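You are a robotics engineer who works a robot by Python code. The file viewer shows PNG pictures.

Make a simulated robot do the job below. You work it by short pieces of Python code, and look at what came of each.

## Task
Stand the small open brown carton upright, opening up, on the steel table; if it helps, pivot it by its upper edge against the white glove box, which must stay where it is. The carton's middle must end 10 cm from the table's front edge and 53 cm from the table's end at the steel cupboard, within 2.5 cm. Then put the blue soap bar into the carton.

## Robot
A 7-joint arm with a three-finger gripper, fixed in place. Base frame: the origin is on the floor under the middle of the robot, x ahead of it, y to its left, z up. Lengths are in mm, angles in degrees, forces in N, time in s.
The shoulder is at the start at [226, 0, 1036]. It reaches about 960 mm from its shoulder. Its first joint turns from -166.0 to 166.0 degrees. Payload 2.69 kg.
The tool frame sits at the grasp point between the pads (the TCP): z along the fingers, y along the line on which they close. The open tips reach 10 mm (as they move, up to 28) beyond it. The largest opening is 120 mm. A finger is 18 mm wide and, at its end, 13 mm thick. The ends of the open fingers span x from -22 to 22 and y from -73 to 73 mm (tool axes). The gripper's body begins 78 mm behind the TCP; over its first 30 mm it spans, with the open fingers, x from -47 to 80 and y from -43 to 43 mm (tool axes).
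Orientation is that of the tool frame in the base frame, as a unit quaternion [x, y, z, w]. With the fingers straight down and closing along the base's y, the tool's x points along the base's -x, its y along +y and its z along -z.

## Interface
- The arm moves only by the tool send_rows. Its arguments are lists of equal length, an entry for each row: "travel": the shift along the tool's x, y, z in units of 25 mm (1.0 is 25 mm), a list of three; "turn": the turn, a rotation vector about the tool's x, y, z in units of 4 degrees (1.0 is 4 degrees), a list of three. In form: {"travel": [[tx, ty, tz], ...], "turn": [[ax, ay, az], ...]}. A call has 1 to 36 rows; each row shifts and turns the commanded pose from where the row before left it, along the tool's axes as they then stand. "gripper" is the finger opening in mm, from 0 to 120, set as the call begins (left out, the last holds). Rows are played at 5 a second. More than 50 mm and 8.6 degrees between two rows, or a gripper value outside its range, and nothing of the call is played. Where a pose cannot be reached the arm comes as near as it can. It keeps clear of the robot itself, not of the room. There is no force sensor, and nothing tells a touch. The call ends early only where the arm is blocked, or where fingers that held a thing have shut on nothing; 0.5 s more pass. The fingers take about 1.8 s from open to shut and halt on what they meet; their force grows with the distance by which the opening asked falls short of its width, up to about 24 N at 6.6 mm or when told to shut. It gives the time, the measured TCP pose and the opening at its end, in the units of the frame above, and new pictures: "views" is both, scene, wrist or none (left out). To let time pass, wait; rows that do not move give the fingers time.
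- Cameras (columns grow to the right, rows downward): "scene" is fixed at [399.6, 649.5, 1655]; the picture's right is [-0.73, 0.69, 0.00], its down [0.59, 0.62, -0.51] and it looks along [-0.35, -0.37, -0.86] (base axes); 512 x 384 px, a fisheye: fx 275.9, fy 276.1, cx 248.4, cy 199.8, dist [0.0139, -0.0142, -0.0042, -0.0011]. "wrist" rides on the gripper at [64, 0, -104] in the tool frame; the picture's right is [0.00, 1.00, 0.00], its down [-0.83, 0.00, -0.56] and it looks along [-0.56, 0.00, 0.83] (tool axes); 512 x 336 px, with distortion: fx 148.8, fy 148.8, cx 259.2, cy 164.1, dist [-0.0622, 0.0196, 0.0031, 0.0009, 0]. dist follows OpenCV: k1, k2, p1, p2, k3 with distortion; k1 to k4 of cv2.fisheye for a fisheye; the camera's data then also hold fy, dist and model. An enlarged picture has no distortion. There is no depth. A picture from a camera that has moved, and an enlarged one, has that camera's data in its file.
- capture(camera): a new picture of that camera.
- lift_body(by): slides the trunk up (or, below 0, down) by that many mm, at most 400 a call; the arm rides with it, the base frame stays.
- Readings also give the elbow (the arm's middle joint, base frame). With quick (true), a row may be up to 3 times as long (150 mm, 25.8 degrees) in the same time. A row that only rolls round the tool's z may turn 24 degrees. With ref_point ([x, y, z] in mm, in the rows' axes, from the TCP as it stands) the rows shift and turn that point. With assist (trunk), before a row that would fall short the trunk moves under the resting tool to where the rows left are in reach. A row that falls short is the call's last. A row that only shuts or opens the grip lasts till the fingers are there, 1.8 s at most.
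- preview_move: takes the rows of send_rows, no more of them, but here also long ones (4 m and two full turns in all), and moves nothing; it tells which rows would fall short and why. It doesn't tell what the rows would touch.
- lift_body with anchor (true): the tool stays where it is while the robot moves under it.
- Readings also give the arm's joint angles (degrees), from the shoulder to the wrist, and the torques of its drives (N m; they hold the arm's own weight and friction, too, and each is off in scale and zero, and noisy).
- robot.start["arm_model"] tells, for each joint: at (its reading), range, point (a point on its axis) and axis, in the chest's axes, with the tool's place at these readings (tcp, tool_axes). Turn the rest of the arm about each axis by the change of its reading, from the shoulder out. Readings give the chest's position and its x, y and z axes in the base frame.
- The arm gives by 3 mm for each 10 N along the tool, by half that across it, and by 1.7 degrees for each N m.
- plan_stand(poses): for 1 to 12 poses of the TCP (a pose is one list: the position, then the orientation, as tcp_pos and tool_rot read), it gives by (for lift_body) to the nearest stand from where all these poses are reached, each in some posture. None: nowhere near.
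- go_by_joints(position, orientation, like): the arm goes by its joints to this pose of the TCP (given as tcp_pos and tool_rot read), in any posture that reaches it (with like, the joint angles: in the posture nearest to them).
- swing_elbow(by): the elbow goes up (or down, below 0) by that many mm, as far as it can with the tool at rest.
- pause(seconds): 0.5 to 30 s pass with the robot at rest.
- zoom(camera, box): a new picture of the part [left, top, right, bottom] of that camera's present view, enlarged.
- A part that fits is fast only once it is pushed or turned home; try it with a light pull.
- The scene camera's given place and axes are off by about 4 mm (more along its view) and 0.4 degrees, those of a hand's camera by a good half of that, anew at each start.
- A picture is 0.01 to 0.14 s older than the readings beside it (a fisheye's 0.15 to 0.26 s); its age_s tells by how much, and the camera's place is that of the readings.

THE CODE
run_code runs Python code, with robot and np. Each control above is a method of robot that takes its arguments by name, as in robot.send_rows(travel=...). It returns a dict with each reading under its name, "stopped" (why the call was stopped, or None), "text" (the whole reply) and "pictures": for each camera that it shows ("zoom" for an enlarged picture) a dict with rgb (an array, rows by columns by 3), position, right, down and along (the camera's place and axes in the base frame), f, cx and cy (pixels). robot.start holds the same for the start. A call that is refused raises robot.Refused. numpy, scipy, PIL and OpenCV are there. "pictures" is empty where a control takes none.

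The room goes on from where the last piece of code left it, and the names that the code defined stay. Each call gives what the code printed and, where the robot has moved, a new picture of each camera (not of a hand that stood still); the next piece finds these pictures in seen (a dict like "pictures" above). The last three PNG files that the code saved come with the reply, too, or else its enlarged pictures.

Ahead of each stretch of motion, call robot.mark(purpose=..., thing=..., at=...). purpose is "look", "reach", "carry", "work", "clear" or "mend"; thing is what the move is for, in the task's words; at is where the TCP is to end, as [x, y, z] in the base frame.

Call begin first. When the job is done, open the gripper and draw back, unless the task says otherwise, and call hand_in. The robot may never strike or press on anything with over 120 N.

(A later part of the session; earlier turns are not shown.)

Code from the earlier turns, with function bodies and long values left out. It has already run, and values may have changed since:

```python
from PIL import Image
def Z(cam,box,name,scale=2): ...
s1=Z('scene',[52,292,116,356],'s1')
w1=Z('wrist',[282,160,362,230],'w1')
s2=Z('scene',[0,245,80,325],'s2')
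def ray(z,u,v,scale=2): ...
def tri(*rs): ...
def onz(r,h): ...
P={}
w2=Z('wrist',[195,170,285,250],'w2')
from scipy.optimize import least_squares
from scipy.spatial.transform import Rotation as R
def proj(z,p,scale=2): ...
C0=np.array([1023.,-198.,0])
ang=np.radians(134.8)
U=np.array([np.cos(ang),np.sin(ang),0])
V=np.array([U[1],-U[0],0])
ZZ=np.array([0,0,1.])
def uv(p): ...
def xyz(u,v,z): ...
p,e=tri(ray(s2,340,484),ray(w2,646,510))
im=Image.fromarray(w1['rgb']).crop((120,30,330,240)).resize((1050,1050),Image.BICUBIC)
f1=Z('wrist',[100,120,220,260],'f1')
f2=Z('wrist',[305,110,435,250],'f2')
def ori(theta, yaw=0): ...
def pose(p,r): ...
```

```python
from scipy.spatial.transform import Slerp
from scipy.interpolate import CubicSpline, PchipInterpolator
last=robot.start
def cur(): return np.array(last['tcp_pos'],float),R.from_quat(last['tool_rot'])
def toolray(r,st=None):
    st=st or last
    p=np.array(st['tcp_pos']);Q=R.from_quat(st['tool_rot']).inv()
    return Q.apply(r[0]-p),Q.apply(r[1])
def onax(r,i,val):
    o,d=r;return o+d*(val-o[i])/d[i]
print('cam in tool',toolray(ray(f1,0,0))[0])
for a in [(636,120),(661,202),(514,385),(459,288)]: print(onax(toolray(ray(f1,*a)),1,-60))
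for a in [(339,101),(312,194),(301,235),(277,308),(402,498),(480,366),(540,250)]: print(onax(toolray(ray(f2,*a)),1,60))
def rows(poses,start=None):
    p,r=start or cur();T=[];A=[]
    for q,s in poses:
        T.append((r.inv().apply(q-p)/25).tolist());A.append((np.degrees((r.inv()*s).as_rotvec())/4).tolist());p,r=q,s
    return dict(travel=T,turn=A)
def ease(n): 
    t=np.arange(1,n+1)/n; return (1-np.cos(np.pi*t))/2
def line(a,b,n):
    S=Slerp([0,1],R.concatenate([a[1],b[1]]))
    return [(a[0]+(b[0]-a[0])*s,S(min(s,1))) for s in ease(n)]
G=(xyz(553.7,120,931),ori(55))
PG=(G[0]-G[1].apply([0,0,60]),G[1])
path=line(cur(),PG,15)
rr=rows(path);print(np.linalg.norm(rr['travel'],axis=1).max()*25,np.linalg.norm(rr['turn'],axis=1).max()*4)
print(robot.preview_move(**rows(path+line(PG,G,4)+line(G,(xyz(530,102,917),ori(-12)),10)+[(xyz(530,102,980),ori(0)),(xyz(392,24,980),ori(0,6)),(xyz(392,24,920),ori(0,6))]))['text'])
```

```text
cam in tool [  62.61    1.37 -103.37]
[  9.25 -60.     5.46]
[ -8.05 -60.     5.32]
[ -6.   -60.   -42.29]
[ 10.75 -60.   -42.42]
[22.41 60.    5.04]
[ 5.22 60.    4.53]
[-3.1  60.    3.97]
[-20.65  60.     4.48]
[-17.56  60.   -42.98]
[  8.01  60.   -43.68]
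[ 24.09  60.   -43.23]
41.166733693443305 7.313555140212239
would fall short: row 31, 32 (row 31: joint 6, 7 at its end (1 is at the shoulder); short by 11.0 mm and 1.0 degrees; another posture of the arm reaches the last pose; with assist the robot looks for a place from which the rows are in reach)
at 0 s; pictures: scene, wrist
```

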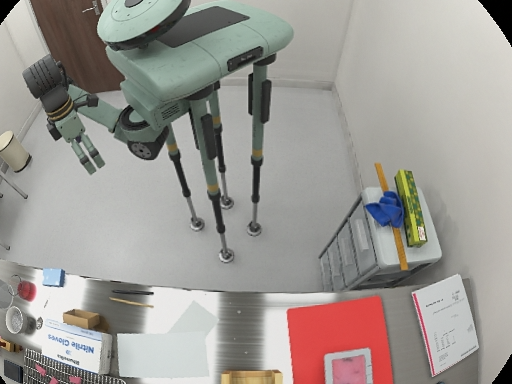

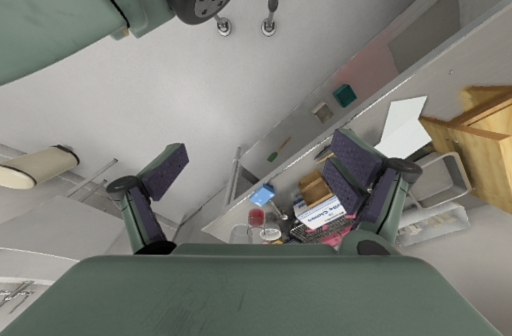

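```python
AM=robot.start['arm_model'];CH=np.array(robot.start['chest position'])
q0=np.array(AM['at']);PT=np.array(AM['point']);AX=np.array(AM['axis']);RG=np.array(AM['range'])
def fk(q,ch=None):
    ch=CH if ch is None else ch
    Rm=np.eye(3);t=np.zeros(3);pts=[]
    for i in range(7):
        pts.append(Rm@PT[i]+t+ch)
        Ri=R.from_rotvec(AX[i]/np.linalg.norm(AX[i])*np.radians(q[i]-q0[i])).as_matrix()
        t=t+Rm@(PT[i]-Ri@PT[i]);Rm=Rm@Ri
    return Rm@np.array(AM['tcp'])+t+ch,R.from_matrix(Rm@np.array(AM['tool_axes']).T),pts
def ik(ps,q,ch=None):
    def f(x):
        p,r,_=fk(x,ch);return np.r_[p-ps[0],np.degrees((ps[1].inv()*r).as_rotvec())*5,(x-q)*0.03]
    s=least_squares(f,np.clip(q,RG[:,0]+.01,RG[:,1]-.01),bounds=(RG[:,0],RG[:,1]))
    return s.x,np.linalg.norm(s.fun[:6])
def sim(path,q=None,ch=None,every=1):
    q=np.array(last['joint angles']) if q is None else q
    for i,ps in enumerate(path):
        q,e=ik(ps,q,ch)
        if i%every==0 or i==len(path)-1: print(i+1,q.round(0),round(e,1),fk(q,ch)[2][3].round(0))
    return q
E=(xyz(530,102,917),ori(-12))
full=path+line(PG,G,4)+line(G,E,10)+[(xyz(530,102,980),ori(0)),(xyz(392,24,980),ori(0,6)),(xyz(392,24,920),ori(0,6))]
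sim(full,every=3)
FL=R.from_euler('z',180,degrees=True)
fl=lambda ps:(ps[0],ps[1]*FL)
full2=line(cur(),fl(PG),15)+[fl(x) for x in full[15:]]
sim(full2,every=3)
print(robot.preview_move(**rows(full2))['text'])
```

```text
1 [ 56. 122. -32. 115. -31. 115. -89.] 0.0 [ 402. -229. 1254.]
4 [ 53. 118. -36. 120. -43. 109. -96.] 0.0 [ 427. -229. 1231.]
7 [  49.  109.  -45.  130.  -67.   96. -107.] 0.0 [ 463. -234. 1178.]
10 [  48.   98.  -61.  137.  -97.   79. -119.] 0.0 [ 487. -242. 1103.]
13 [  47.   89.  -74.  135. -118.   65. -129.] 0.0 [ 495. -242. 1039.]
16 [  46.   87.  -78.  133. -123.   61. -131.] 0.0 [ 499. -236. 1022.]
19 [  41.   84.  -82.  127. -129.   59. -131.] 0.0 [ 520. -208. 1006.]
22 [  36.   91.  -80.  120. -111.   67. -137.] 0.0 [ 536. -186. 1048.]
25 [  23.   98.  -80.   97.  -86.   89. -149.] 0.0 [ 567. -107. 1093.]
28 [  11.  100.  -85.   77.  -77.  106. -157.] 0.0 [ 580.  -34. 1101.]
31 [  31.   92.  -65.   88.  -90.  115. -172.] 10.1 [ 552. -156. 1062.]
32 [  34.   90.  -73.   91.  -90.  107. -172.] 8.3 [ 544. -171. 1047.]
1 [ 57. 122. -33. 115. -30. 114. -88.] 0.0 [ 400. -231. 1254.]
4 [ 61. 119. -41. 117. -33. 101. -78.] 0.0 [ 392. -252. 1236.]
7 [ 67. 116. -55. 124. -41.  72. -55.] 0.0 [ 375. -279. 1213.]
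10 [ 68. 124. -74. 133. -58.  32. -15.] 0.0 [ 367. -259. 1246.]
13 [  54.  113.  -85.  135. -114.   37.   55.] 0.0 [ 449. -246. 1180.]
16 [  49.  108.  -87.  133. -123.   43.   64.] 0.0 [ 476. -235. 1152.]
19 [  42.  105.  -92.  127. -129.   43.   65.] 0.0 [ 510. -206. 1126.]
22 [  38.  111.  -91.  120. -103.   47.   50.] 0.0 [ 513. -179. 1165.]
25 [ 24. 112. -92.  97. -74.  75.  28.] 0.0 [ 546. -104. 1169.]
28 [ 11. 110. -98.  77. -65.  97.  20.] 0.0 [ 566.  -30. 1156.]
31 [ 36. 113. -88.  86. -67.  94.   1.] 0.0 [ 516. -164. 1178.]
32 [ 36. 109. -91.  90. -71.  89.   3.] 0.0 [ 522. -172. 1152.]
every row is in reach
at 0 s; pictures: scene, wrist
```

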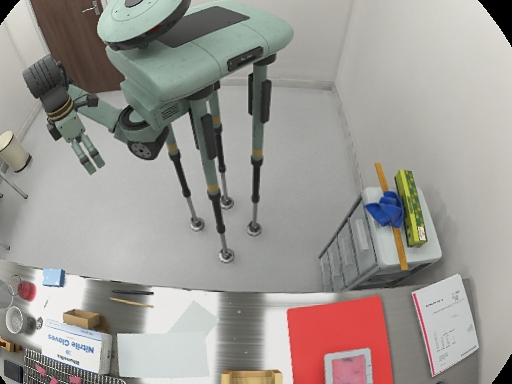

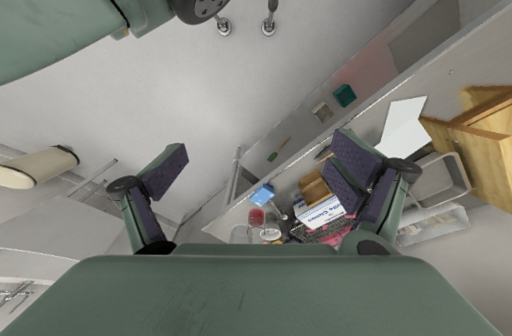

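```python
def ease(n,a=0.25):
    t=np.linspace(0,1,2001);v=np.minimum(1,np.minimum(t,1-t)/a);s=np.cumsum(v);s=(s-s[0])/(s[-1]-s[0])
    return np.interp(np.arange(1,n+1)/n,t,s)
def O(th,yaw=0): return ori(th,yaw)*FL
G=(xyz(553.7,122.7,927.3),O(67,0.3))
PG=(G[0]-G[1].apply([0,0,55]),G[1])
E=(xyz(530,100,913),O(0))
path=line(cur(),PG,23)
rr=rows(path);print(np.linalg.norm(rr['travel'],axis=1).max()*25,np.linalg.norm(rr['turn'],axis=1).max()*4)
t=robot.preview_move(**rows(path+[G,E,(xyz(530,100,980),O(0)),(xyz(392,24,980),O(0,6)),(xyz(392,24,920),O(0,6))]))['text'];print(t)
sim(path+[G],every=4)
if t.startswith('every'):
    robot.mark(purpose='reach',thing='small open brown carton',at=G[0].tolist())
    last=robot.send_rows(**rr,gripper=120);print(last['text']);print(PG[0],PG[1].as_quat())
```

```text
23.477431079249573 8.265579878973563
every row is in reach
1 [ 57. 122. -33. 114. -30. 115. -89.] 0.0 [ 400. -230. 1255.]
5 [ 60. 119. -39. 117. -32. 104. -81.] 0.0 [ 397. -252. 1233.]
9 [ 66. 112. -50. 124. -39.  79. -65.] 0.0 [ 384. -286. 1191.]
13 [ 71. 110. -65. 132. -50.  49. -44.] 0.0 [ 366. -304. 1174.]
17 [  65.  111.  -82.  139. -101.   23.   21.] 0.1 [ 396. -289. 1172.]
21 [  54.   85.  -86.  139. -140.   48.   55.] 0.0 [ 467. -269. 1009.]
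24 [  45.   80.  -89.  131. -148.   50.   57.] 0.0 [ 503. -226.  978.]
time: 5.3
tcp_pos: [683.6, 246.1, 949.0]
tool_rot: [0.767, 0.322, 0.512, -0.213]
grip_width: 119.9
joint angles: [52.4, 83.3, -86.5, 138.8, -143.7, 49.9, 57.6]
joint torques: [0.86, 10.5, 9.73, 0.8, -1.1, -0.84, 0.1]
elbow: [473.5, -261.9, 996.9]
joints allow a turn about the tool's z of: [170.0, -270.0]
trunk travel left (down, up): [-613.0, 0.0]
chest position: [125.8, -1.0, 1035.4]
chest axes: [[1.0, 0.0, 0.0], [0.0, 1.0, 0.0], [0.0, 0.0, 1.0]]
[684.17 245.49 948.79] [ 0.77  0.32  0.51 -0.21]
at 5 s; pictures: scene, wrist
```

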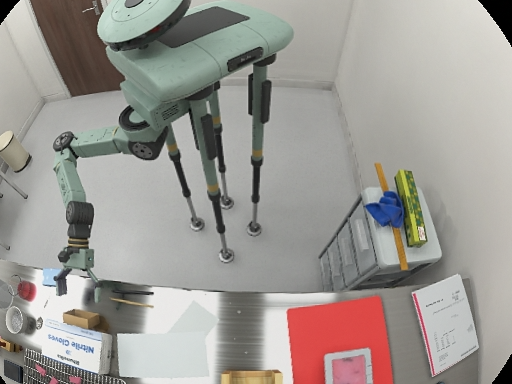

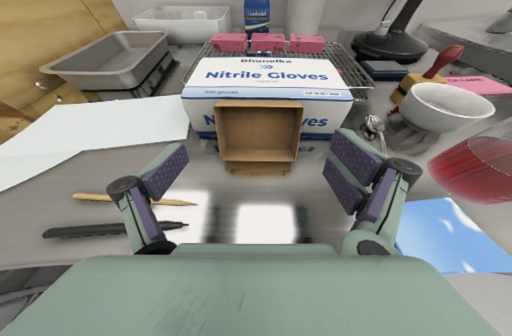

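```python
def Z(cam,box,name,scale=2):
    z=robot.zoom(camera=cam,box=box)['pictures']['zoom']
    im=Image.fromarray(z['rgb']); im.resize((im.width*scale,im.height*scale),Image.LANCZOS).save(name+'.png')
    return z
stPG=last
a1=Z('wrist',[190,88,330,180],'a1')
a2=Z('scene',[40,255,125,340],'a2')
a3=Z('wrist',[385,185,512,285],'a3')
print(toolray(ray(a1,0,0))[0])
for k in ['A','B','C','D','A2','D2']: print(k,proj(a1,P[k]))
for k in ['sp1','sp2','sp3','sp4']: print(k,proj(a3,P[k]))
```

```text
[  64.67   -0.02 -102.71]
A [837.54 140.76]
B [771.64 528.15]
C [243.76 525.04]
D [182.87 132.  ]
A2 [793.91  96.98]
D2 [231.11  93.8 ]
sp1 [997.65 532.88]
sp2 [363.79 624.92]
sp3 [ 74.35 143.24]
sp4 [582.2   90.03]
at 5 s; pictures: a1.png, a2.png, a3.png
```

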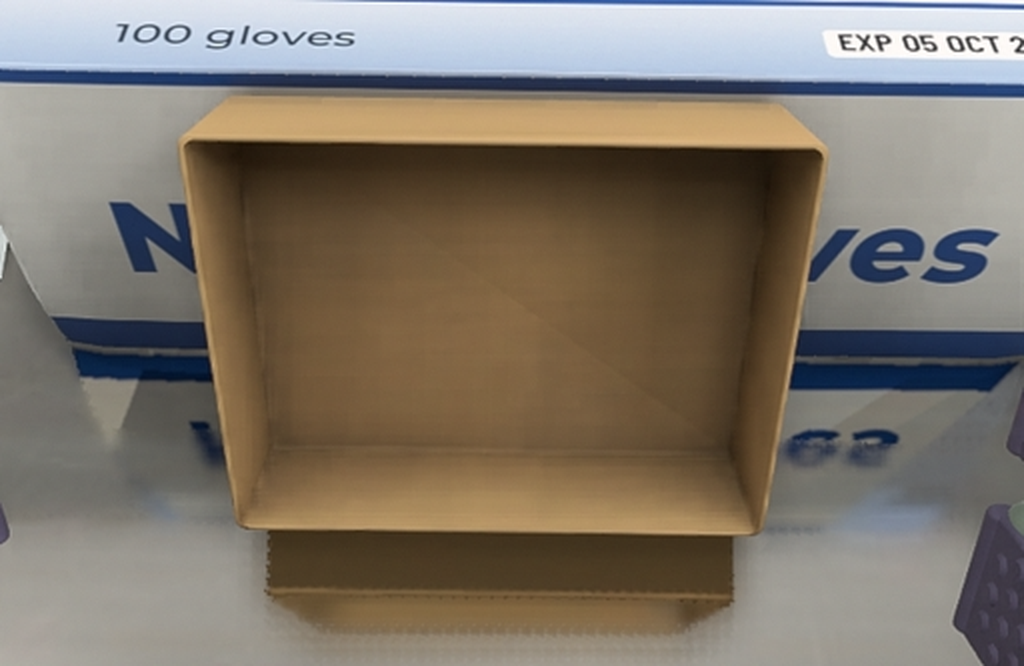

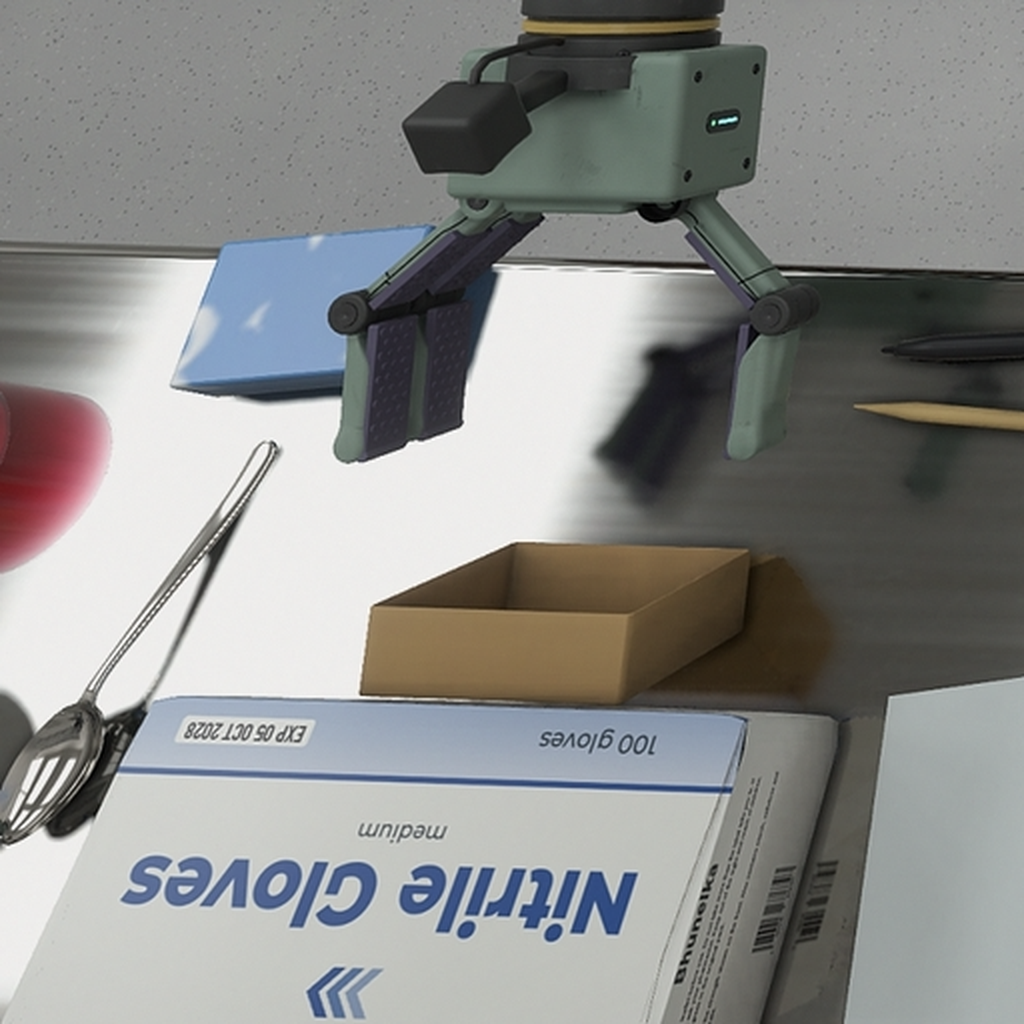

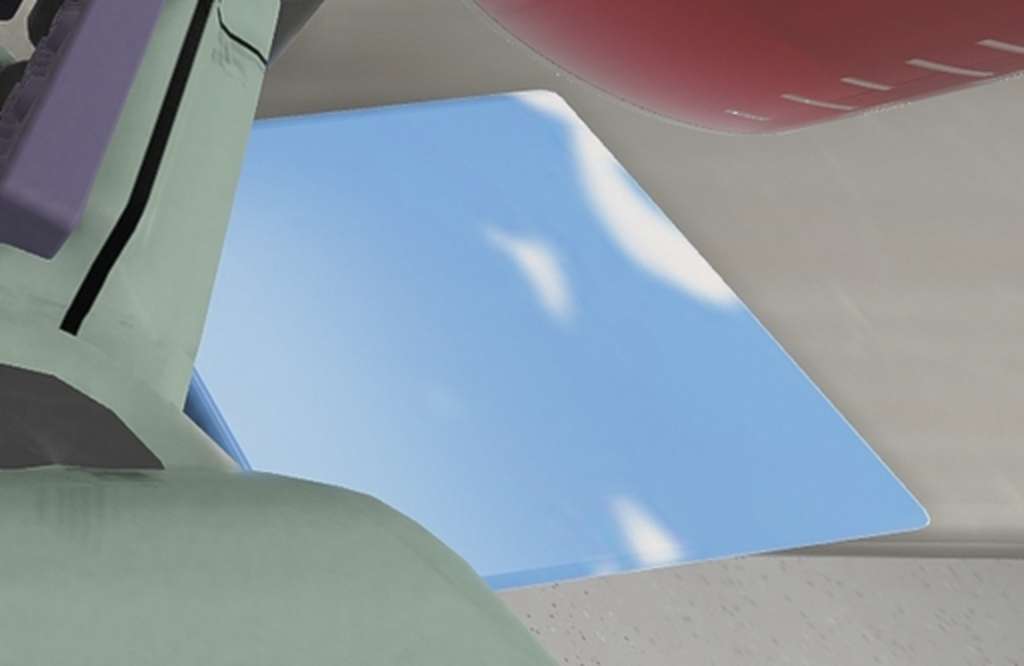

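```python
for n,a,b,c in [('A',(329,365),(367,436),(829,149)),('B',(510,286),(290,292),(762,535)),('C',(802,294),(489,165),(238,528)),('D',(651,375),(588,312),(180,139)),('A2',(314,475),(398,449),(781,103)),('D2',(640,486),(612,329),(228,96))]:
    p,e=tri(ray(s1,*a),ray(w1,*b),ray(a1,*c),ray(a1,*c));P[n]=p;print(n,uv(p),e)
for n,a,b,c in [('sp1',(692,313),(595,246),(934,523)),('sp4',(650,429),(686,296),(553,88))]:
    p,e=tri(ray(s2,*a),ray(w2,*b),ray(a3,*c));print(n,uv(p),e)
uc=np.mean([uv(P[k])[0] for k in 'ABCD']);print(uc)
G=(xyz(uc,122.7,927.0),O(67,0.3))
if abs(uc-553.7)<2.5:
    last=robot.send_rows(**rows(line(cur(),G,5)),gripper=108);print(last['text'],uv(np.array(last['tcp_pos'])))
    last=robot.send_rows(travel=[[0,0,0]],turn=[[0,0,0]],gripper=89.5);print(last['text'],uv(np.array(last['tcp_pos'])))
    stG=last
    b1=Z('wrist',[140,80,380,240],'b1')
    b2=Z('scene',[40,270,125,355],'b2')
```

```text
A [508.26 132.43 957.21] [0.1, 1.4, 0.7, 0.7]
B [508.35 106.83 898.23] [0.7, 2.5, 1.0, 1.0]
C [600.27 106.08 898.94] [0.7, 1.4, 0.5, 0.5]
D [600.17 131.68 957.95] [0.2, 1.1, 0.5, 0.5]
A2 [508.75 159.14 946.95] [0.3, 2.4, 1.1, 1.1]
D2 [600.13 158.78 946.8 ] [0.9, 1.5, 0.3, 0.3]
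sp1 [347.97   1.13 909.61] [1.4, 1.4, 2.2]
sp4 [353.54  57.58 908.21] [0.9, 1.7, 1.6]
554.2632156260829
time: 6.8
tcp_pos: [722.2, 281.4, 926.0]
tool_rot: [0.772, 0.32, 0.507, -0.211]
grip_width: 107.9
joint angles: [44.6, 81.6, -88.9, 130.4, -147.4, 49.3, 58.2]
joint torques: [0.46, 11.54, 10.59, 1.03, -1.15, -0.66, 0.1]
elbow: [507.3, -226.2, 985.7]
joints allow a turn about the tool's z of: [170.0, -270.0]
trunk travel left (down, up): [-613.0, 0.0]
chest position: [126.7, -0.1, 1035.9]
chest axes: [[1.0, 0.0, 0.0], [0.0, 1.0, 0.0], [0.0, 0.0, 1.0]] [552.12 124.36 926.  ]
time: 7.5
tcp_pos: [722.1, 281.3, 926.1]
tool_rot: [0.772, 0.319, 0.508, -0.21]
grip_width: 92.3
joint angles: [44.6, 81.5, -88.9, 130.4, -147.4, 49.3, 58.2]
joint torques: [0.74, 11.96, 10.39, 0.93, -1.05, -0.81, 0.07]
elbow: [503.6, -222.7, 984.5]
joints allow a turn about the tool's z of: [170.0, -270.0]
trunk travel left (down, up): [-613.0, 0.0]
chest position: [126.7, -0.1, 1035.9]
chest axes: [[1.0, 0.0, 0.0], [0.0, 1.0, 0.0], [0.0, 0.0, 1.0]] [552.12 124.22 926.1 ]
at 8 s; pictures: scene, wrist, b1.png, b2.png
```

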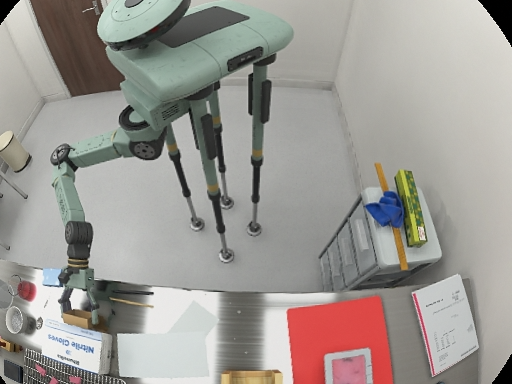

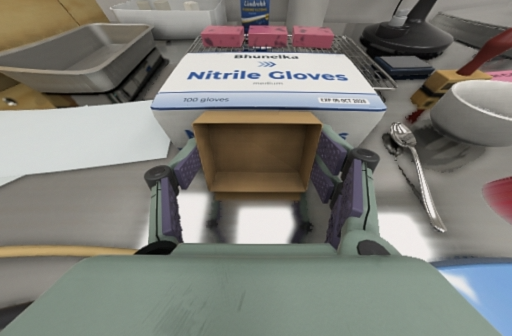

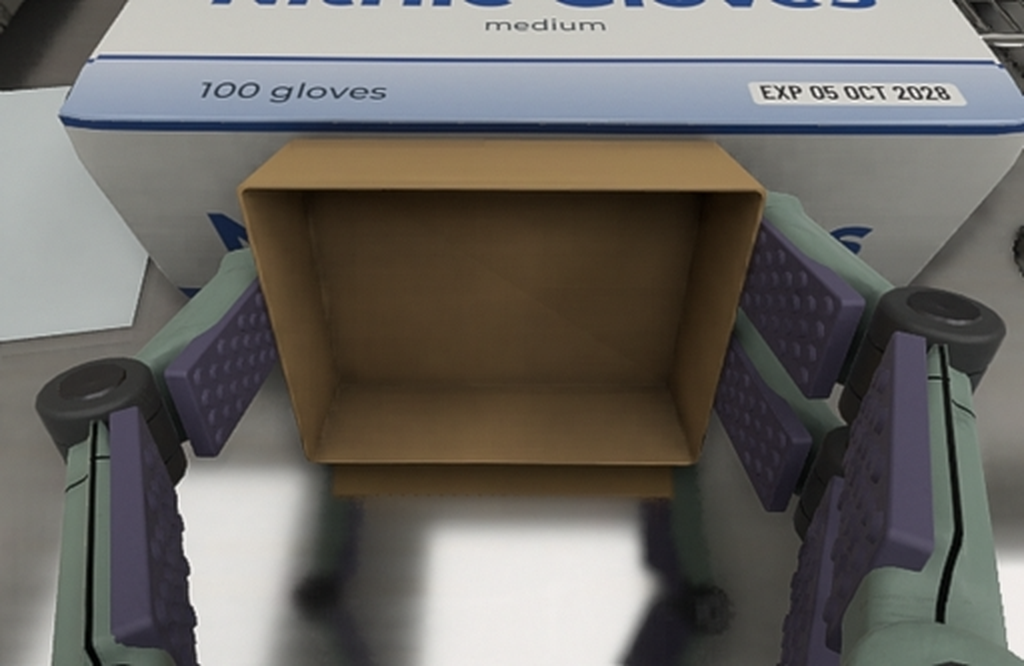

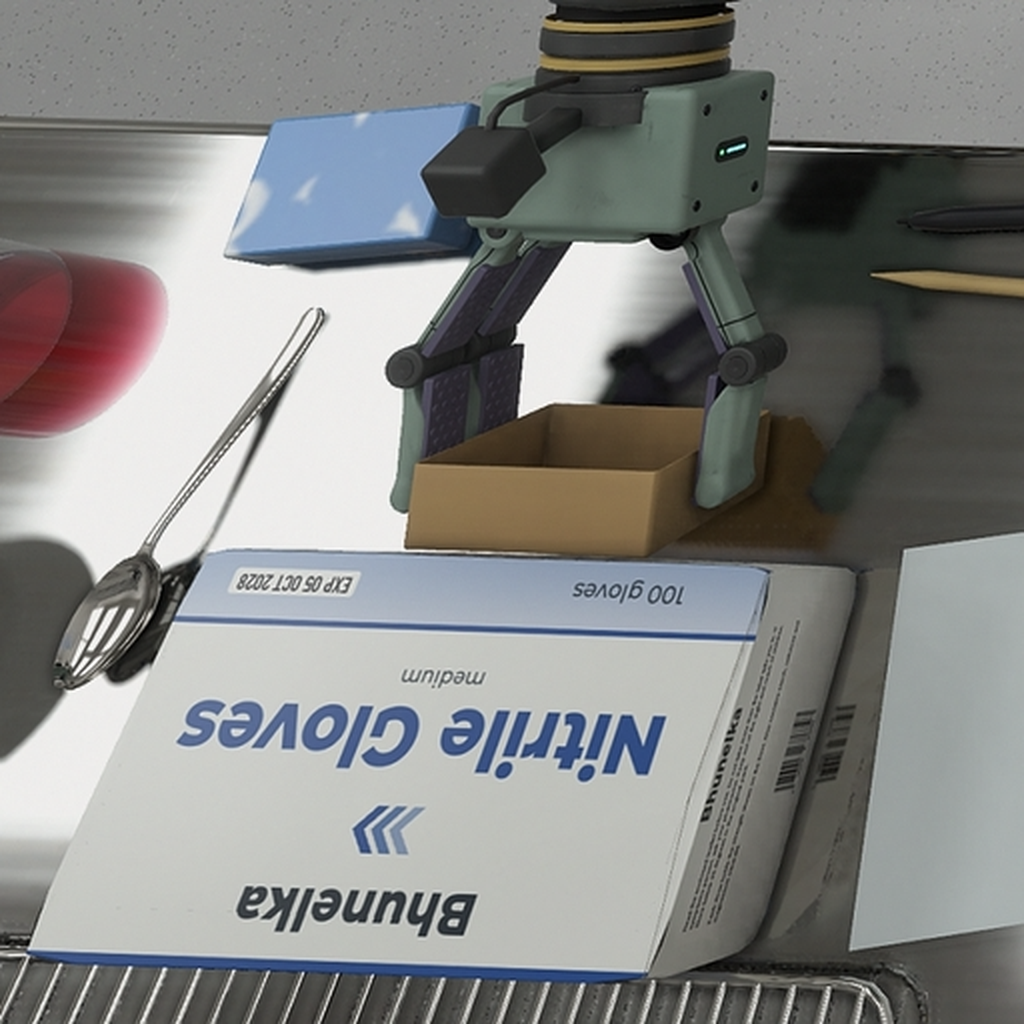

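```python
CAMP=np.array([64,0,-104.]);ca=np.radians(33.9)
CAMR=np.array([[0,1,0],[-np.cos(ca),0,-np.sin(ca)],[-np.sin(ca),0,np.cos(ca)]]).T
def tcp_from_cam(z):
    M=np.stack([z['right'],z['down'],z['along']],1);r=R.from_matrix(M@CAMR.T)
    return z['position']-r.apply(CAMP),r
def rel(a,b): return a[1].inv().apply(b[0]-a[0]),np.degrees((a[1].inv()*b[1]).as_rotvec())
def rd(st): return np.array(st['tcp_pos']),R.from_quat(st['tool_rot'])
def applyrows(ps,rr):
    p,r=ps
    for t,a in zip(rr['travel'],rr['turn']):
        p=p+r.apply(np.array(t)*25);r=r*R.from_rotvec(np.radians(np.array(a)*4))
    return p,r
cmd=applyrows(PG,rows(line(rd(stPG),G,5),rd(stPG)))
print('start',rel(rd(robot.start),tcp_from_cam(w1)))
print('PG read',rel(PG,rd(stPG)),'cam',rel(PG,tcp_from_cam(a1)))
print('G read',rel(G,rd(stG)),'cam',rel(G,tcp_from_cam(b1)),'cmd',rel(G,cmd))
def boxpts(L,W,H): # tool-like axes: x across, y along, z down from the rim
    return dict(A=[W/2,L/2,0],B=[-W/2,L/2,0],C=[-W/2,-L/2,0],D=[W/2,-L/2,0],A2=[W/2,L/2,H],D2=[W/2,-L/2,H],B2=[-W/2,L/2,H],C2=[-W/2,-L/2,H])
def fitbox(obs,ps,dims,free=False):
    def f(x):
        d=(dims[0],dims[1]+x[6],dims[2]+x[7]);bp=boxpts(*d);r=ps[1]*R.from_rotvec(np.radians(x[3:6]));p=ps[0]+x[:3]
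        return np.r_[np.concatenate([proj(z,p+r.apply(bp[k]))-np.array(px) for z,k,px in obs]),x[6:]*(0.5 if free else 1e3)]
    s=least_squares(f,np.zeros(8));x=s.x
    print('rms',np.sqrt(np.mean(s.fun**2)).round(2),'dims',dims[0],dims[1]+x[6],dims[2]+x[7])
    return ps[0]+x[:3],ps[1]*R.from_rotvec(np.radians(x[3:6]))
o1=[(a1,k,p) for k,p in dict(A=(829,149),B=(762,535),C=(238,528),D=(180,139),A2=(781,103),D2=(228,96)).items()]
c1=fitbox(o1,G,(92.5,64.7,29.3),True);print(uv(c1[0]),rel(G,c1),uv(c1[0]+c1[1].apply([-32.4,0,29.3])))
o2=[(b1,k,p) for k,p in dict(A=(767,190),B=(697,465),C=(309,462),D=(238,189),A2=(718,141),D2=(288,139)).items()]
c2=fitbox(o2,G,(92.5,64.7,29.3),True);print(uv(c2[0]),rel(G,c2),uv(c2[0]+c2[1].apply([-32.4,0,29.3])))
print('in hand',rel(tcp_from_cam(b1),c2))
def tray(z,u,v):
    t=tcp_from_cam(z);r=ray(z,u,v);return t[1].inv().apply(r[0]-t[0]),t[1].inv().apply(r[1])
print('pad root 120',onax(tray(f1,514,385),1,-60),onax(tray(f2,402,498),1,60),'tip',onax(tray(f1,661,202),1,-60),onax(tray(f2,277,308),1,60))
print('pad root 92',onax(tray(b1,217,456),1,-46.2),onax(tray(b1,767,510),1,46.2))
```

```text
start (array([-1.45,  1.71,  0.59]), array([ 0.02, -0.03, -0.33]))
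PG read (array([ 0.21, -0.84, -0.05]), array([ 0.24,  0.38, -0.29])) cam (array([ 0.99, -0.35,  1.3 ]), array([ 0.08,  0.44, -0.49]))
G read (array([-0.24,  2.15,  1.74]), array([-0.17, -0.3 ,  0.08])) cam (array([0.53, 0.13, 0.83]), array([-0.09, -0.08, -0.17])) cmd (array([-0.57,  1.07,  0.05]), array([-0.24, -0.38,  0.29]))
rms 0.67 dims 92.5 65.42386769122407 31.68729764393216
[554.85 120.15 926.38] (array([-1.56, -0.6 , -2.1 ]), array([0.1 , 0.39, 0.3 ])) [555.14 134.74 885.21]
rms 0.91 dims 92.5 67.05692851307586 30.07082670306095
[555.67 120.7  925.08] (array([-2.55, -1.42, -1.09]), array([-0.1 ,  1.14,  0.07])) [555.74 135.83 884.1 ]
in hand (array([-3.07, -1.55, -1.92]), array([-0.01,  1.22,  0.24]))
pad root 120 [ -2.29 -60.   -44.58] [-18.99  60.   -41.68] tip [ -4.25 -60.     1.69] [-22.14  60.     7.26]
pad root 92 [ -1.26 -46.2  -35.72] [-18.63  46.2  -31.41]
at 8 s; pictures: none, as the robot has not moved
```

```python
print('edge',[uv(onz(ray(a3,*a),885)) for a in [(1020,559),(760,556)]])
E=(xyz(530,102.5,913.5),O(0.5))
n=15;S=Slerp([0,1],R.concatenate([cmd[1],E[1]]));path=[]
for s in ease(n,0.3):
    s=min(s,1);sr=np.clip((s-0.03)/0.87,0,1);sp=1-(1-min(s/0.92,1))**2
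    p=cmd[0]+(E[0]-cmd[0])*np.array([sp,sp,s])+ZZ*20*np.sin(np.pi*s)**0.8 if s<1 else E[0]
    path.append((p,S(sr)))
for p,r in path:
    c=np.array([uv(p+r.apply([x,0,z])) for x in (-35.5,29.5) for z in (-2,28.6)]);print(c[:,1].max().round(1),c[:,2].min().round(1),end=' | ')
rr=rows(path,cmd);mx=np.linalg.norm(rr['turn'],axis=1).max()*4;print(mx)
t=robot.preview_move(**rr)['text'];print(t)
if t.startswith('every') and mx<8.6:
    robot.mark(purpose='carry',thing='small open brown carton',at=E[0].tolist())
    last=robot.send_rows(**rr);cmd=E;stE=last;print(last['text'],uv(np.array(last['tcp_pos'])))
    d1=Z('wrist',[140,80,380,240],'d1')
    d2=Z('scene',[40,270,125,355],'d2')
    print(rel(E,rd(last)),rel(E,tcp_from_cam(d1)))
```

```text
edge [array([307.63,  -2.86, 885.  ]), array([344.73,  -2.87, 885.  ])]
160.0 883.7 | 158.9 885.8 | 157.8 887.9 | 156.0 890.5 | 153.7 893.1 | 151.0 895.3 | 148.2 896.7 | 145.1 897.5 | 141.8 897.5 | 138.4 896.7 | 134.9 895.3 | 132.3 893.3 | 132.2 889.1 | 132.2 886.0 | 132.2 884.6 | 7.238298676894452
every row is in reach
time: 10.8
tcp_pos: [723.0, 252.9, 914.8]
tool_rot: [0.924, 0.383, 0.006, -0.002]
grip_width: 92.3
joint angles: [18.5, 106.5, -90.2, 88.3, -73.9, 89.7, 24.8]
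joint torques: [0.73, 16.92, 10.03, -2.89, -0.19, -0.06, 0.17]
elbow: [563.8, -76.7, 1138.7]
joints allow a turn about the tool's z of: [150.0, -190.0]
trunk travel left (down, up): [-613.0, 0.0]
chest position: [126.7, -0.1, 1035.9]
chest axes: [[1.0, 0.0, 0.0], [0.0, 1.0, 0.0], [0.0, 0.0, 1.0]] [531.34 104.85 914.8 ]
(array([ 2.36, -1.34, -1.28]), array([-0.05,  0.22, -0.23])) (array([-0.94, -1.66, -1.35]), array([-0.07,  0.37, -0.55]))
at 11 s; pictures: scene, wrist, d1.png, d2.png
```

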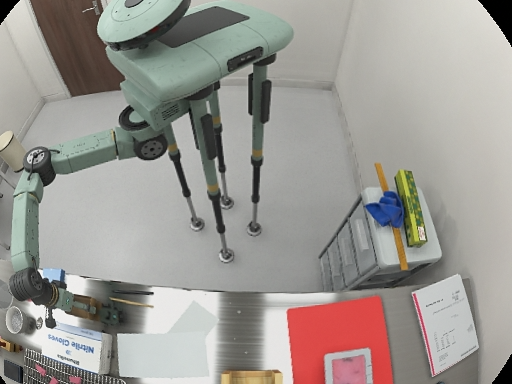

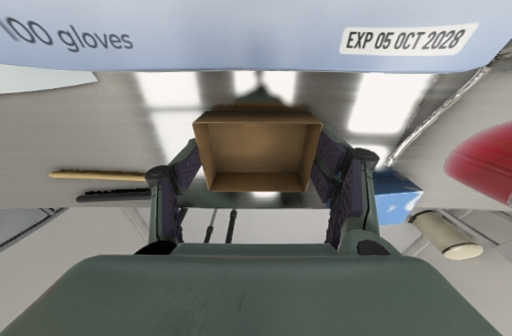

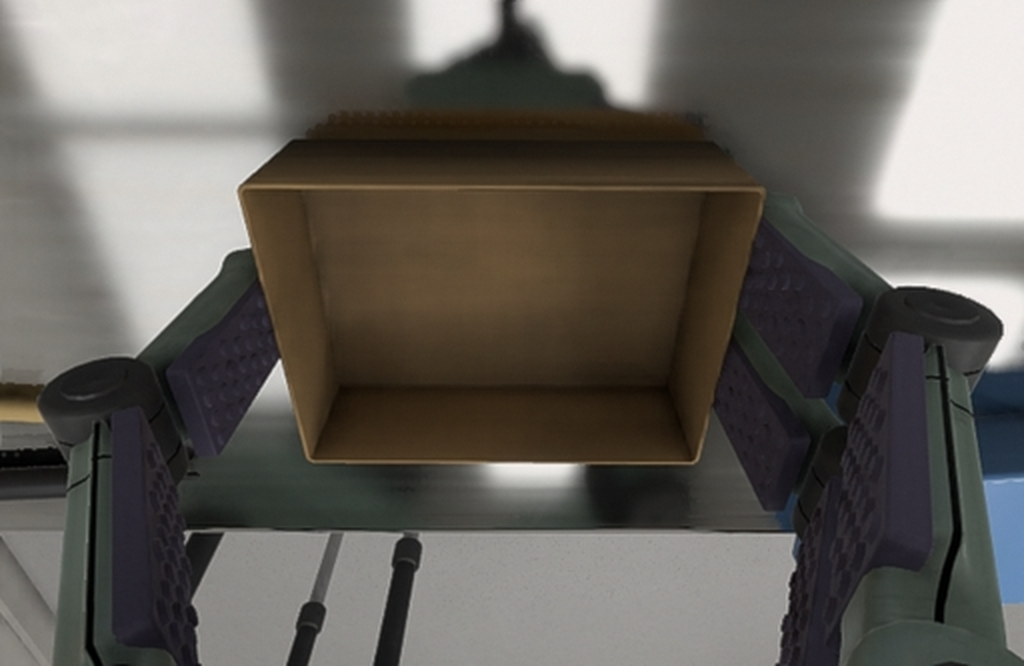

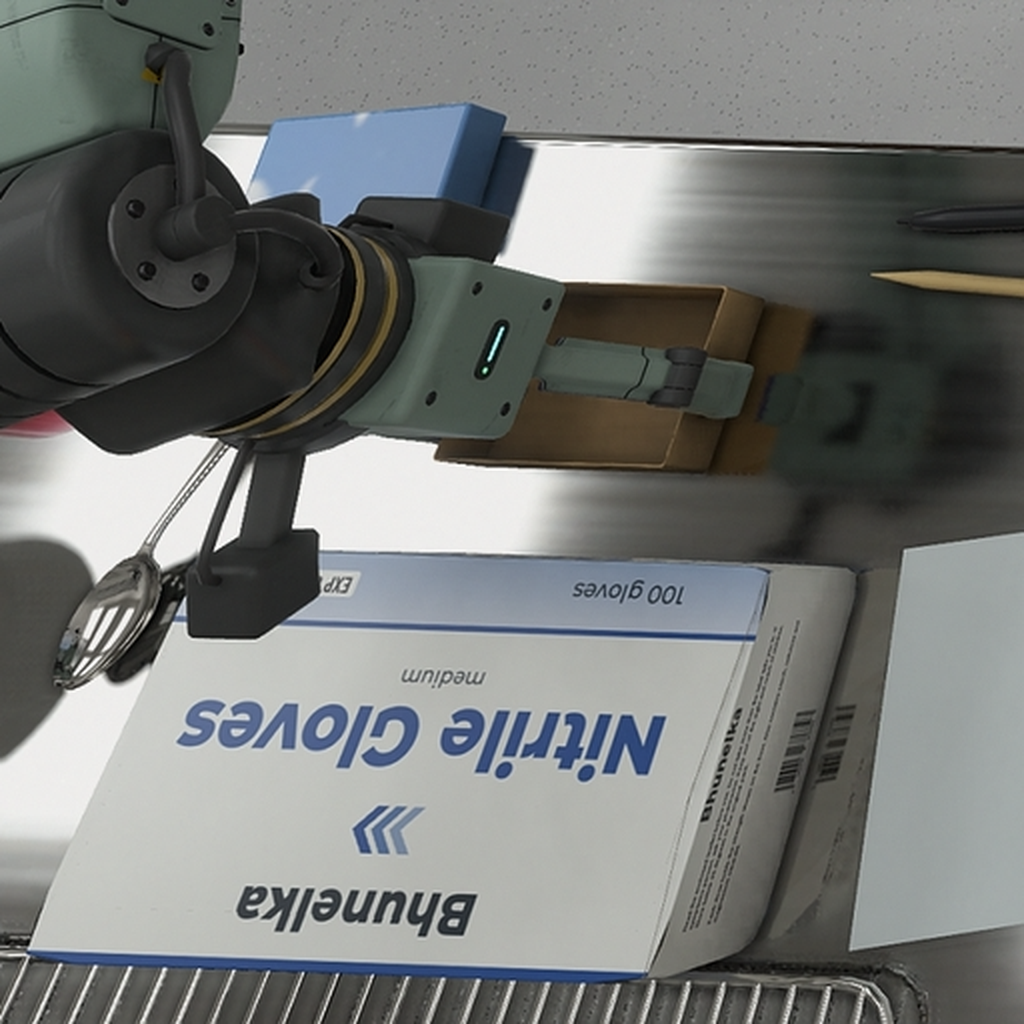

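```python
robot.mark(purpose='clear',thing='small open brown carton',at=(E[0]+ZZ*40).tolist())
last=robot.send_rows(travel=[[0,0,0]],turn=[[0,0,0]],gripper=102);stE2=last;print(last['text'])
e1=Z('wrist',[140,80,380,240],'e1')
e2=Z('scene',[40,270,125,355],'e2')
e3=Z('wrist',[360,100,512,250],'e3')
print(rel(E,rd(last)),rel(E,tcp_from_cam(e1)))
print('beaker rim',[uv(onz(ray(s2,*a),978)).round(0) for a in [(434,430),(428,480),(390,400),(247,530),(285,567),(370,535),(300,435)]])
print([uv(onz(ray(w2,*a),978)).round(0) for a in [(573,510),(720,510),(645,466),(645,555)]])
for n,a,b in [('A',(434,459),(767,189)),('C',(726,287),(309,462)),('D',(667,469),(238,188)),('D2',(709,471),(289,139))]:
    p,e=tri(ray(d2,*a),ray(d1,*b));print(n,uv(p),e)
```

```text
time: 11.6
tcp_pos: [723.1, 252.8, 914.7]
tool_rot: [0.924, 0.383, 0.006, -0.002]
grip_width: 102.0
joint angles: [18.5, 106.5, -90.2, 88.3, -73.9, 89.7, 24.8]
joint torques: [0.38, 17.22, 10.09, -2.77, -0.14, 0.01, 0.17]
elbow: [563.8, -76.7, 1138.7]
joints allow a turn about the tool's z of: [150.0, -190.0]
trunk travel left (down, up): [-613.0, 0.0]
chest position: [126.7, -0.1, 1035.9]
chest axes: [[1.0, 0.0, 0.0], [0.0, 1.0, 0.0], [0.0, 0.0, 1.0]]
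(array([ 2.36, -1.19, -1.18]), array([-0.05,  0.22, -0.23])) (array([-1.  , -1.47, -1.24]), array([-0.06,  0.38, -0.54]))
beaker rim [array([320.,  70., 978.]), array([330.,  90., 978.]), array([292.,  58., 978.]), array([263., 113., 978.]), array([289., 127., 978.]), array([318., 113., 978.]), array([260.,  74., 978.])]
[array([266.,  70., 978.]), array([315., 118., 978.]), array([315.,  69., 978.]), array([263., 120., 978.])]
A [484.83 130.29 915.35] [1.6, 1.6]
C [577.95  64.18 917.12] [2.0, 2.0]
D [579.12 130.67 917.92] [1.0, 1.0]
D2 [578.82 131.01 889.08] [2.2, 2.2]
at 12 s; pictures: scene, wrist, e1.png, e2.png, e3.png
```

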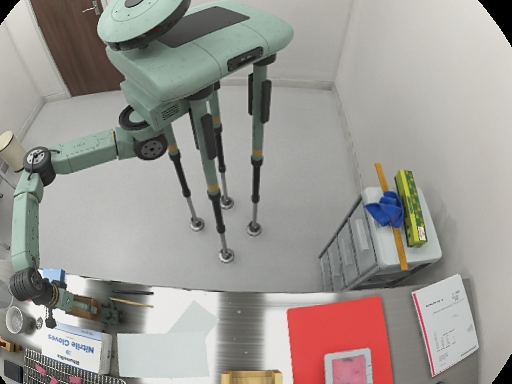

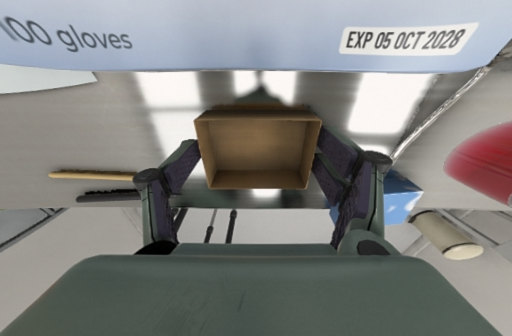

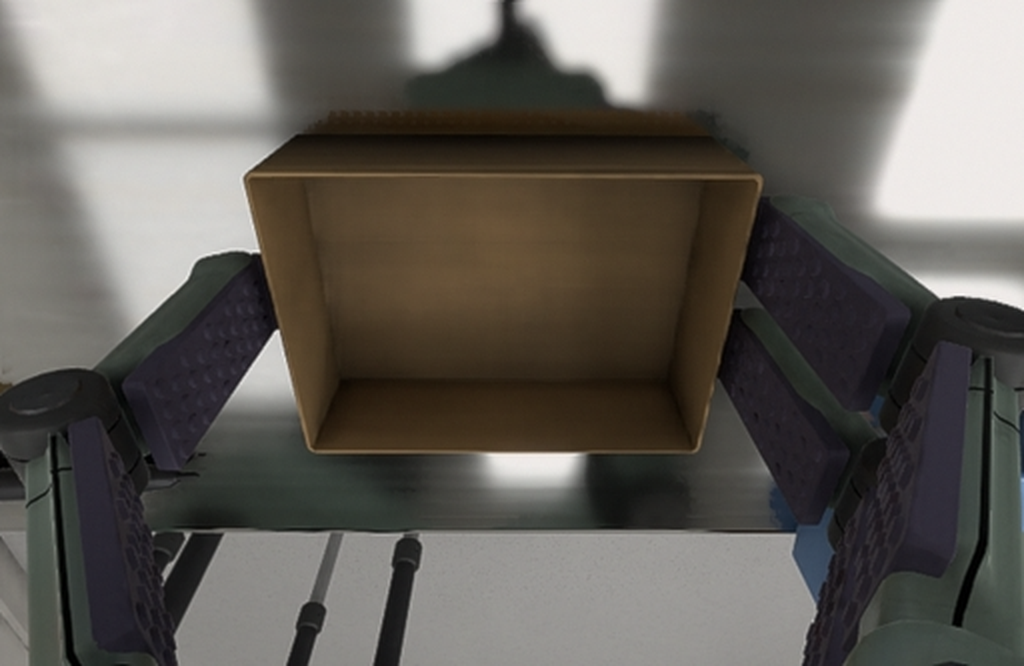

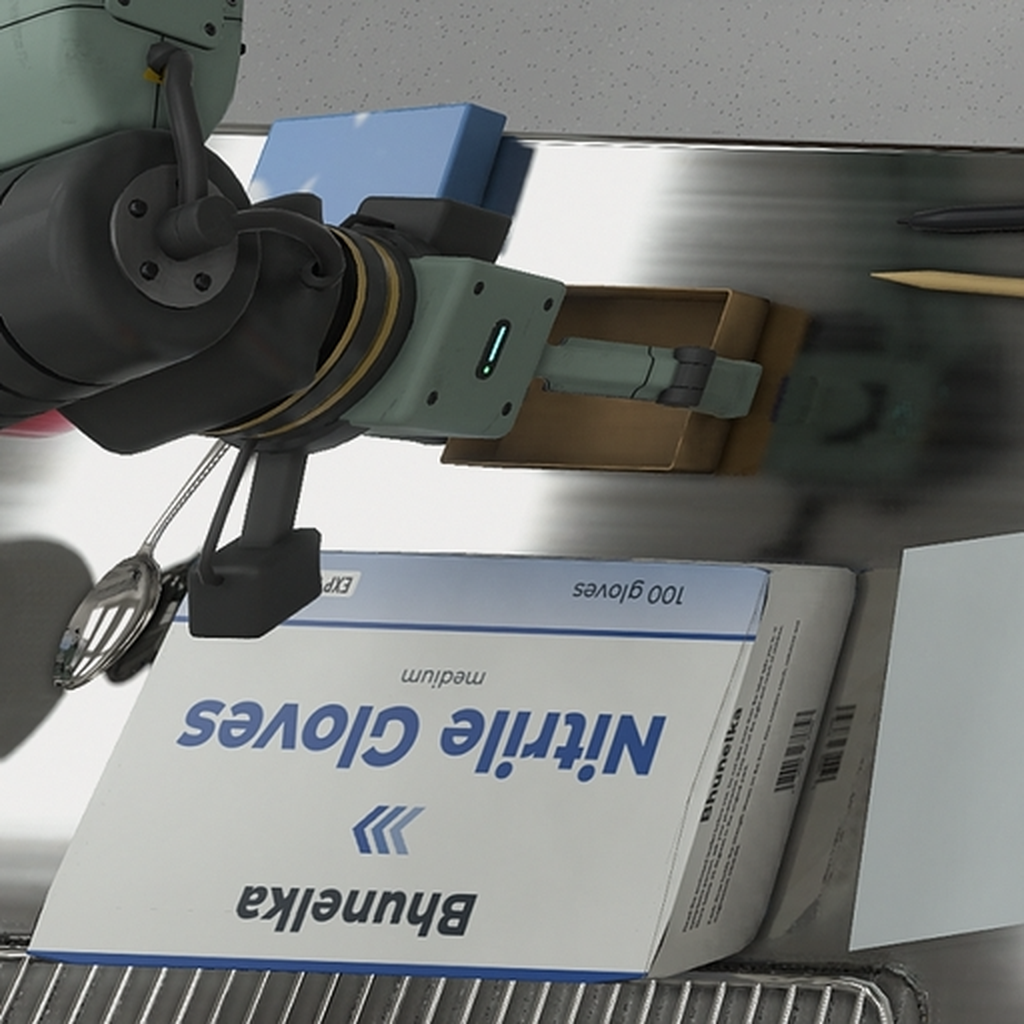

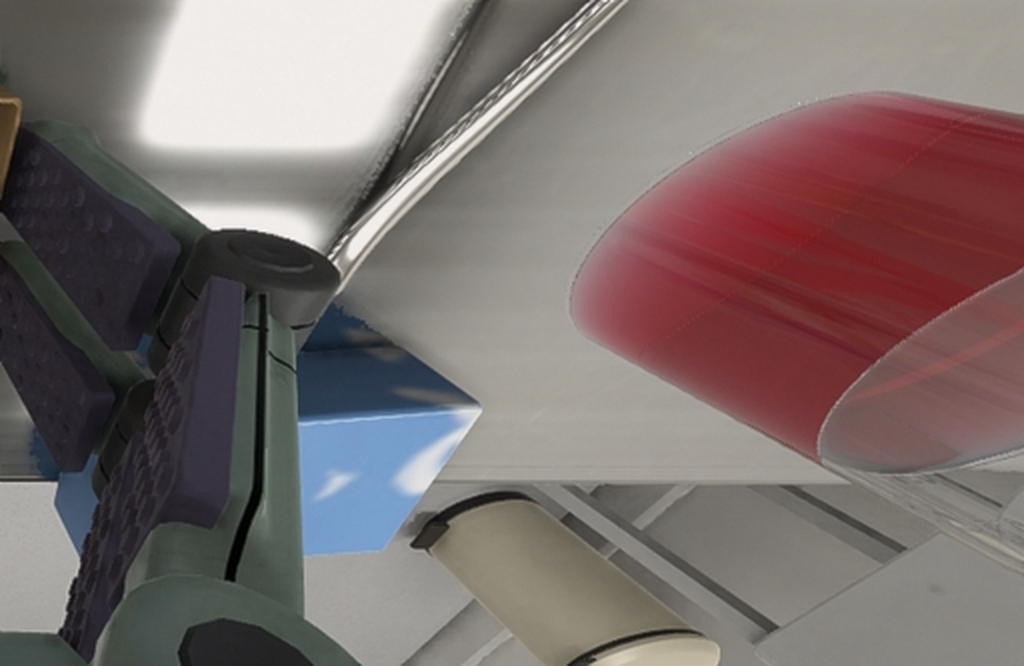

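```python
o3=[(e1,k,p) for k,p in dict(A=(764,175),B=(699,454),C=(309,452),D=(243,173),A2=(712,135),D2=(297,134)).items()]
c3=fitbox(o3,E,(92.5,66,30.5),True);print('carton',uv(c3[0]),rel(E,c3),'in cam tool',rel(tcp_from_cam(e1),c3))
for n,a,b,c,d in [('sp1',(692,313),(595,246),(934,523),(385,550)),('sp4',(650,429),(686,296),(553,88),(481,406))]:
    p,e=tri(ray(s2,*a),ray(w2,*b),ray(a3,*c),ray(e3,*d));print(n,uv(p),e)
    p,e=tri(ray(a3,*c),ray(e3,*d));print(n,uv(p),e)
def spline(pts,r0,r1,n,a=0.3,rs=(0,1)):
    # Bezier curve through control points, even speed along it
    pts=np.array(pts);t=np.linspace(0,1,400);k=len(pts)-1
    from scipy.special import comb
    c=sum(comb(k,i)*((t**i)*(1-t)**(k-i))[:,None]*pts[i] for i in range(k+1))
    L=np.r_[0,np.cumsum(np.linalg.norm(np.diff(c,axis=0),axis=1))];L/=L[-1]
    S=Slerp([0,1],R.concatenate([r0,r1]))
    return [(np.array([np.interp(s,L,c[:,j]) for j in range(3)]),S(float(np.clip((s-rs[0])/(rs[1]-rs[0]),0,1)))) for s in ease(n,a)]
PS=(xyz(392,25,945),O(0,-6.3))
print('soap dir',np.degrees(np.arctan2(*(P['sp2']-P['sp1']+P['sp3']-P['sp4'])[1::-1])),'tool -y dir',np.degrees(np.arctan2(*(O(0,6.3).apply([0,-1,0]))[1::-1])))
PS=(xyz(392,25,945),O(0,6.3))
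path=spline([E[0],E[0]+ZZ*45,E[0]+ZZ*65,E[0]+ZZ*70,PS[0]+ZZ*35,PS[0]],cmd[1],PS[1],13,rs=(0.25,0.9))
for p,r in path: print(uv(p).round(0),end=' ')
print(robot.preview_move(**rows(path,cmd))['text'])
```

```text
rms 0.29 dims 92.5 65.67993121584682 31.592781089877022
carton [532.8  100.65 914.67] (array([-1.84, -2.8 , -1.19]), array([-0.11, -1.13, -0.33])) in cam tool (array([-0.83, -1.34,  0.05]), array([-0.05, -1.51,  0.2 ]))
sp1 [346.55   1.53 907.99] [2.0, 1.9, 1.6, 0.9]
sp1 [346.2    1.44 906.39] [0.5, 0.5]
sp4 [353.01  57.86 907.24] [1.3, 2.0, 1.1, 1.0]
sp4 [354.09  58.33 906.76] [0.0, 0.0]
soap dir 141.11908406665557 tool -y dir 141.10000000000002
[530. 102. 917.] [530. 102. 926.] [530. 102. 941.] [526. 100. 961.] [508.  90. 973.] [488.  79. 976.] [467.  67. 975.] [447.  56. 973.] [426.  44. 969.] [409.  34. 962.] [397.  28. 955.] [392.  25. 948.] [392.  25. 945.] every row is in reach
at 12 s; pictures: scene, wrist
```

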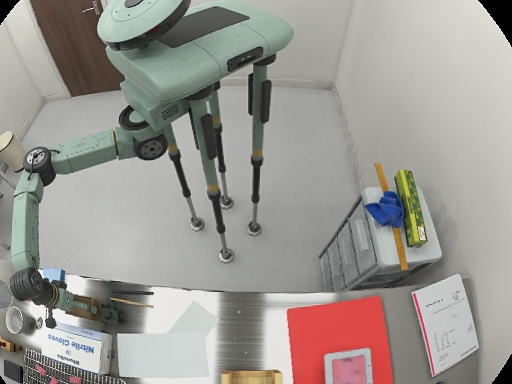

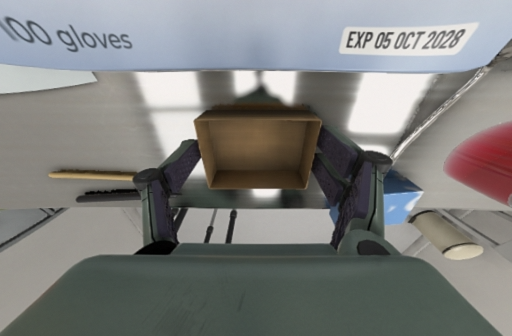

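```python
PS=(xyz(391,25,945),O(0,6.6))
path=spline([E[0],E[0]+ZZ*45,E[0]+ZZ*60,E[0]+ZZ*65,PS[0]+ZZ*30-V*12,PS[0]],cmd[1],PS[1],13,rs=(0.25,0.9))
robot.mark(purpose='reach',thing='blue soap bar',at=xyz(391,25,917).tolist())
last=robot.send_rows(**rows(path,cmd));cmd=PS;stPS=last;print(last['text'],uv(np.array(last['tcp_pos'])))
g1=Z('wrist',[170,80,350,200],'g1')
g2=Z('scene',[15,240,100,325],'g2')
g3=Z('wrist',[20,10,220,140],'g3')
print(rel(PS,rd(last)),rel(PS,tcp_from_cam(g1)))
```

```text
time: 14.6
tcp_pos: [766.6, 97.8, 945.2]
tool_rot: [0.9, 0.435, 0.0, 0.0]
grip_width: 102.0
joint angles: [35.3, 106.7, -85.9, 87.6, -73.3, 94.7, 2.0]
joint torques: [-0.24, 16.2, 9.32, -3.14, -0.19, -0.02, 0.14]
elbow: [527.0, -171.0, 1141.9]
joints allow a turn about the tool's z of: [170.0, -170.0]
trunk travel left (down, up): [-613.0, 0.0]
chest position: [126.7, -0.1, 1035.9]
chest axes: [[1.0, 0.0, 0.0], [0.0, 1.0, 0.0], [0.0, 0.0, 1.0]] [390.56  26.5  945.2 ]
(array([ 1.44,  0.61, -0.2 ]), array([ 0.  ,  0.  , -0.19])) (array([ 1.58, -0.58, -1.26]), array([ 0.02,  0.03, -0.43]))
at 15 s; pictures: scene, wrist, g1.png, g2.png, g3.png
```

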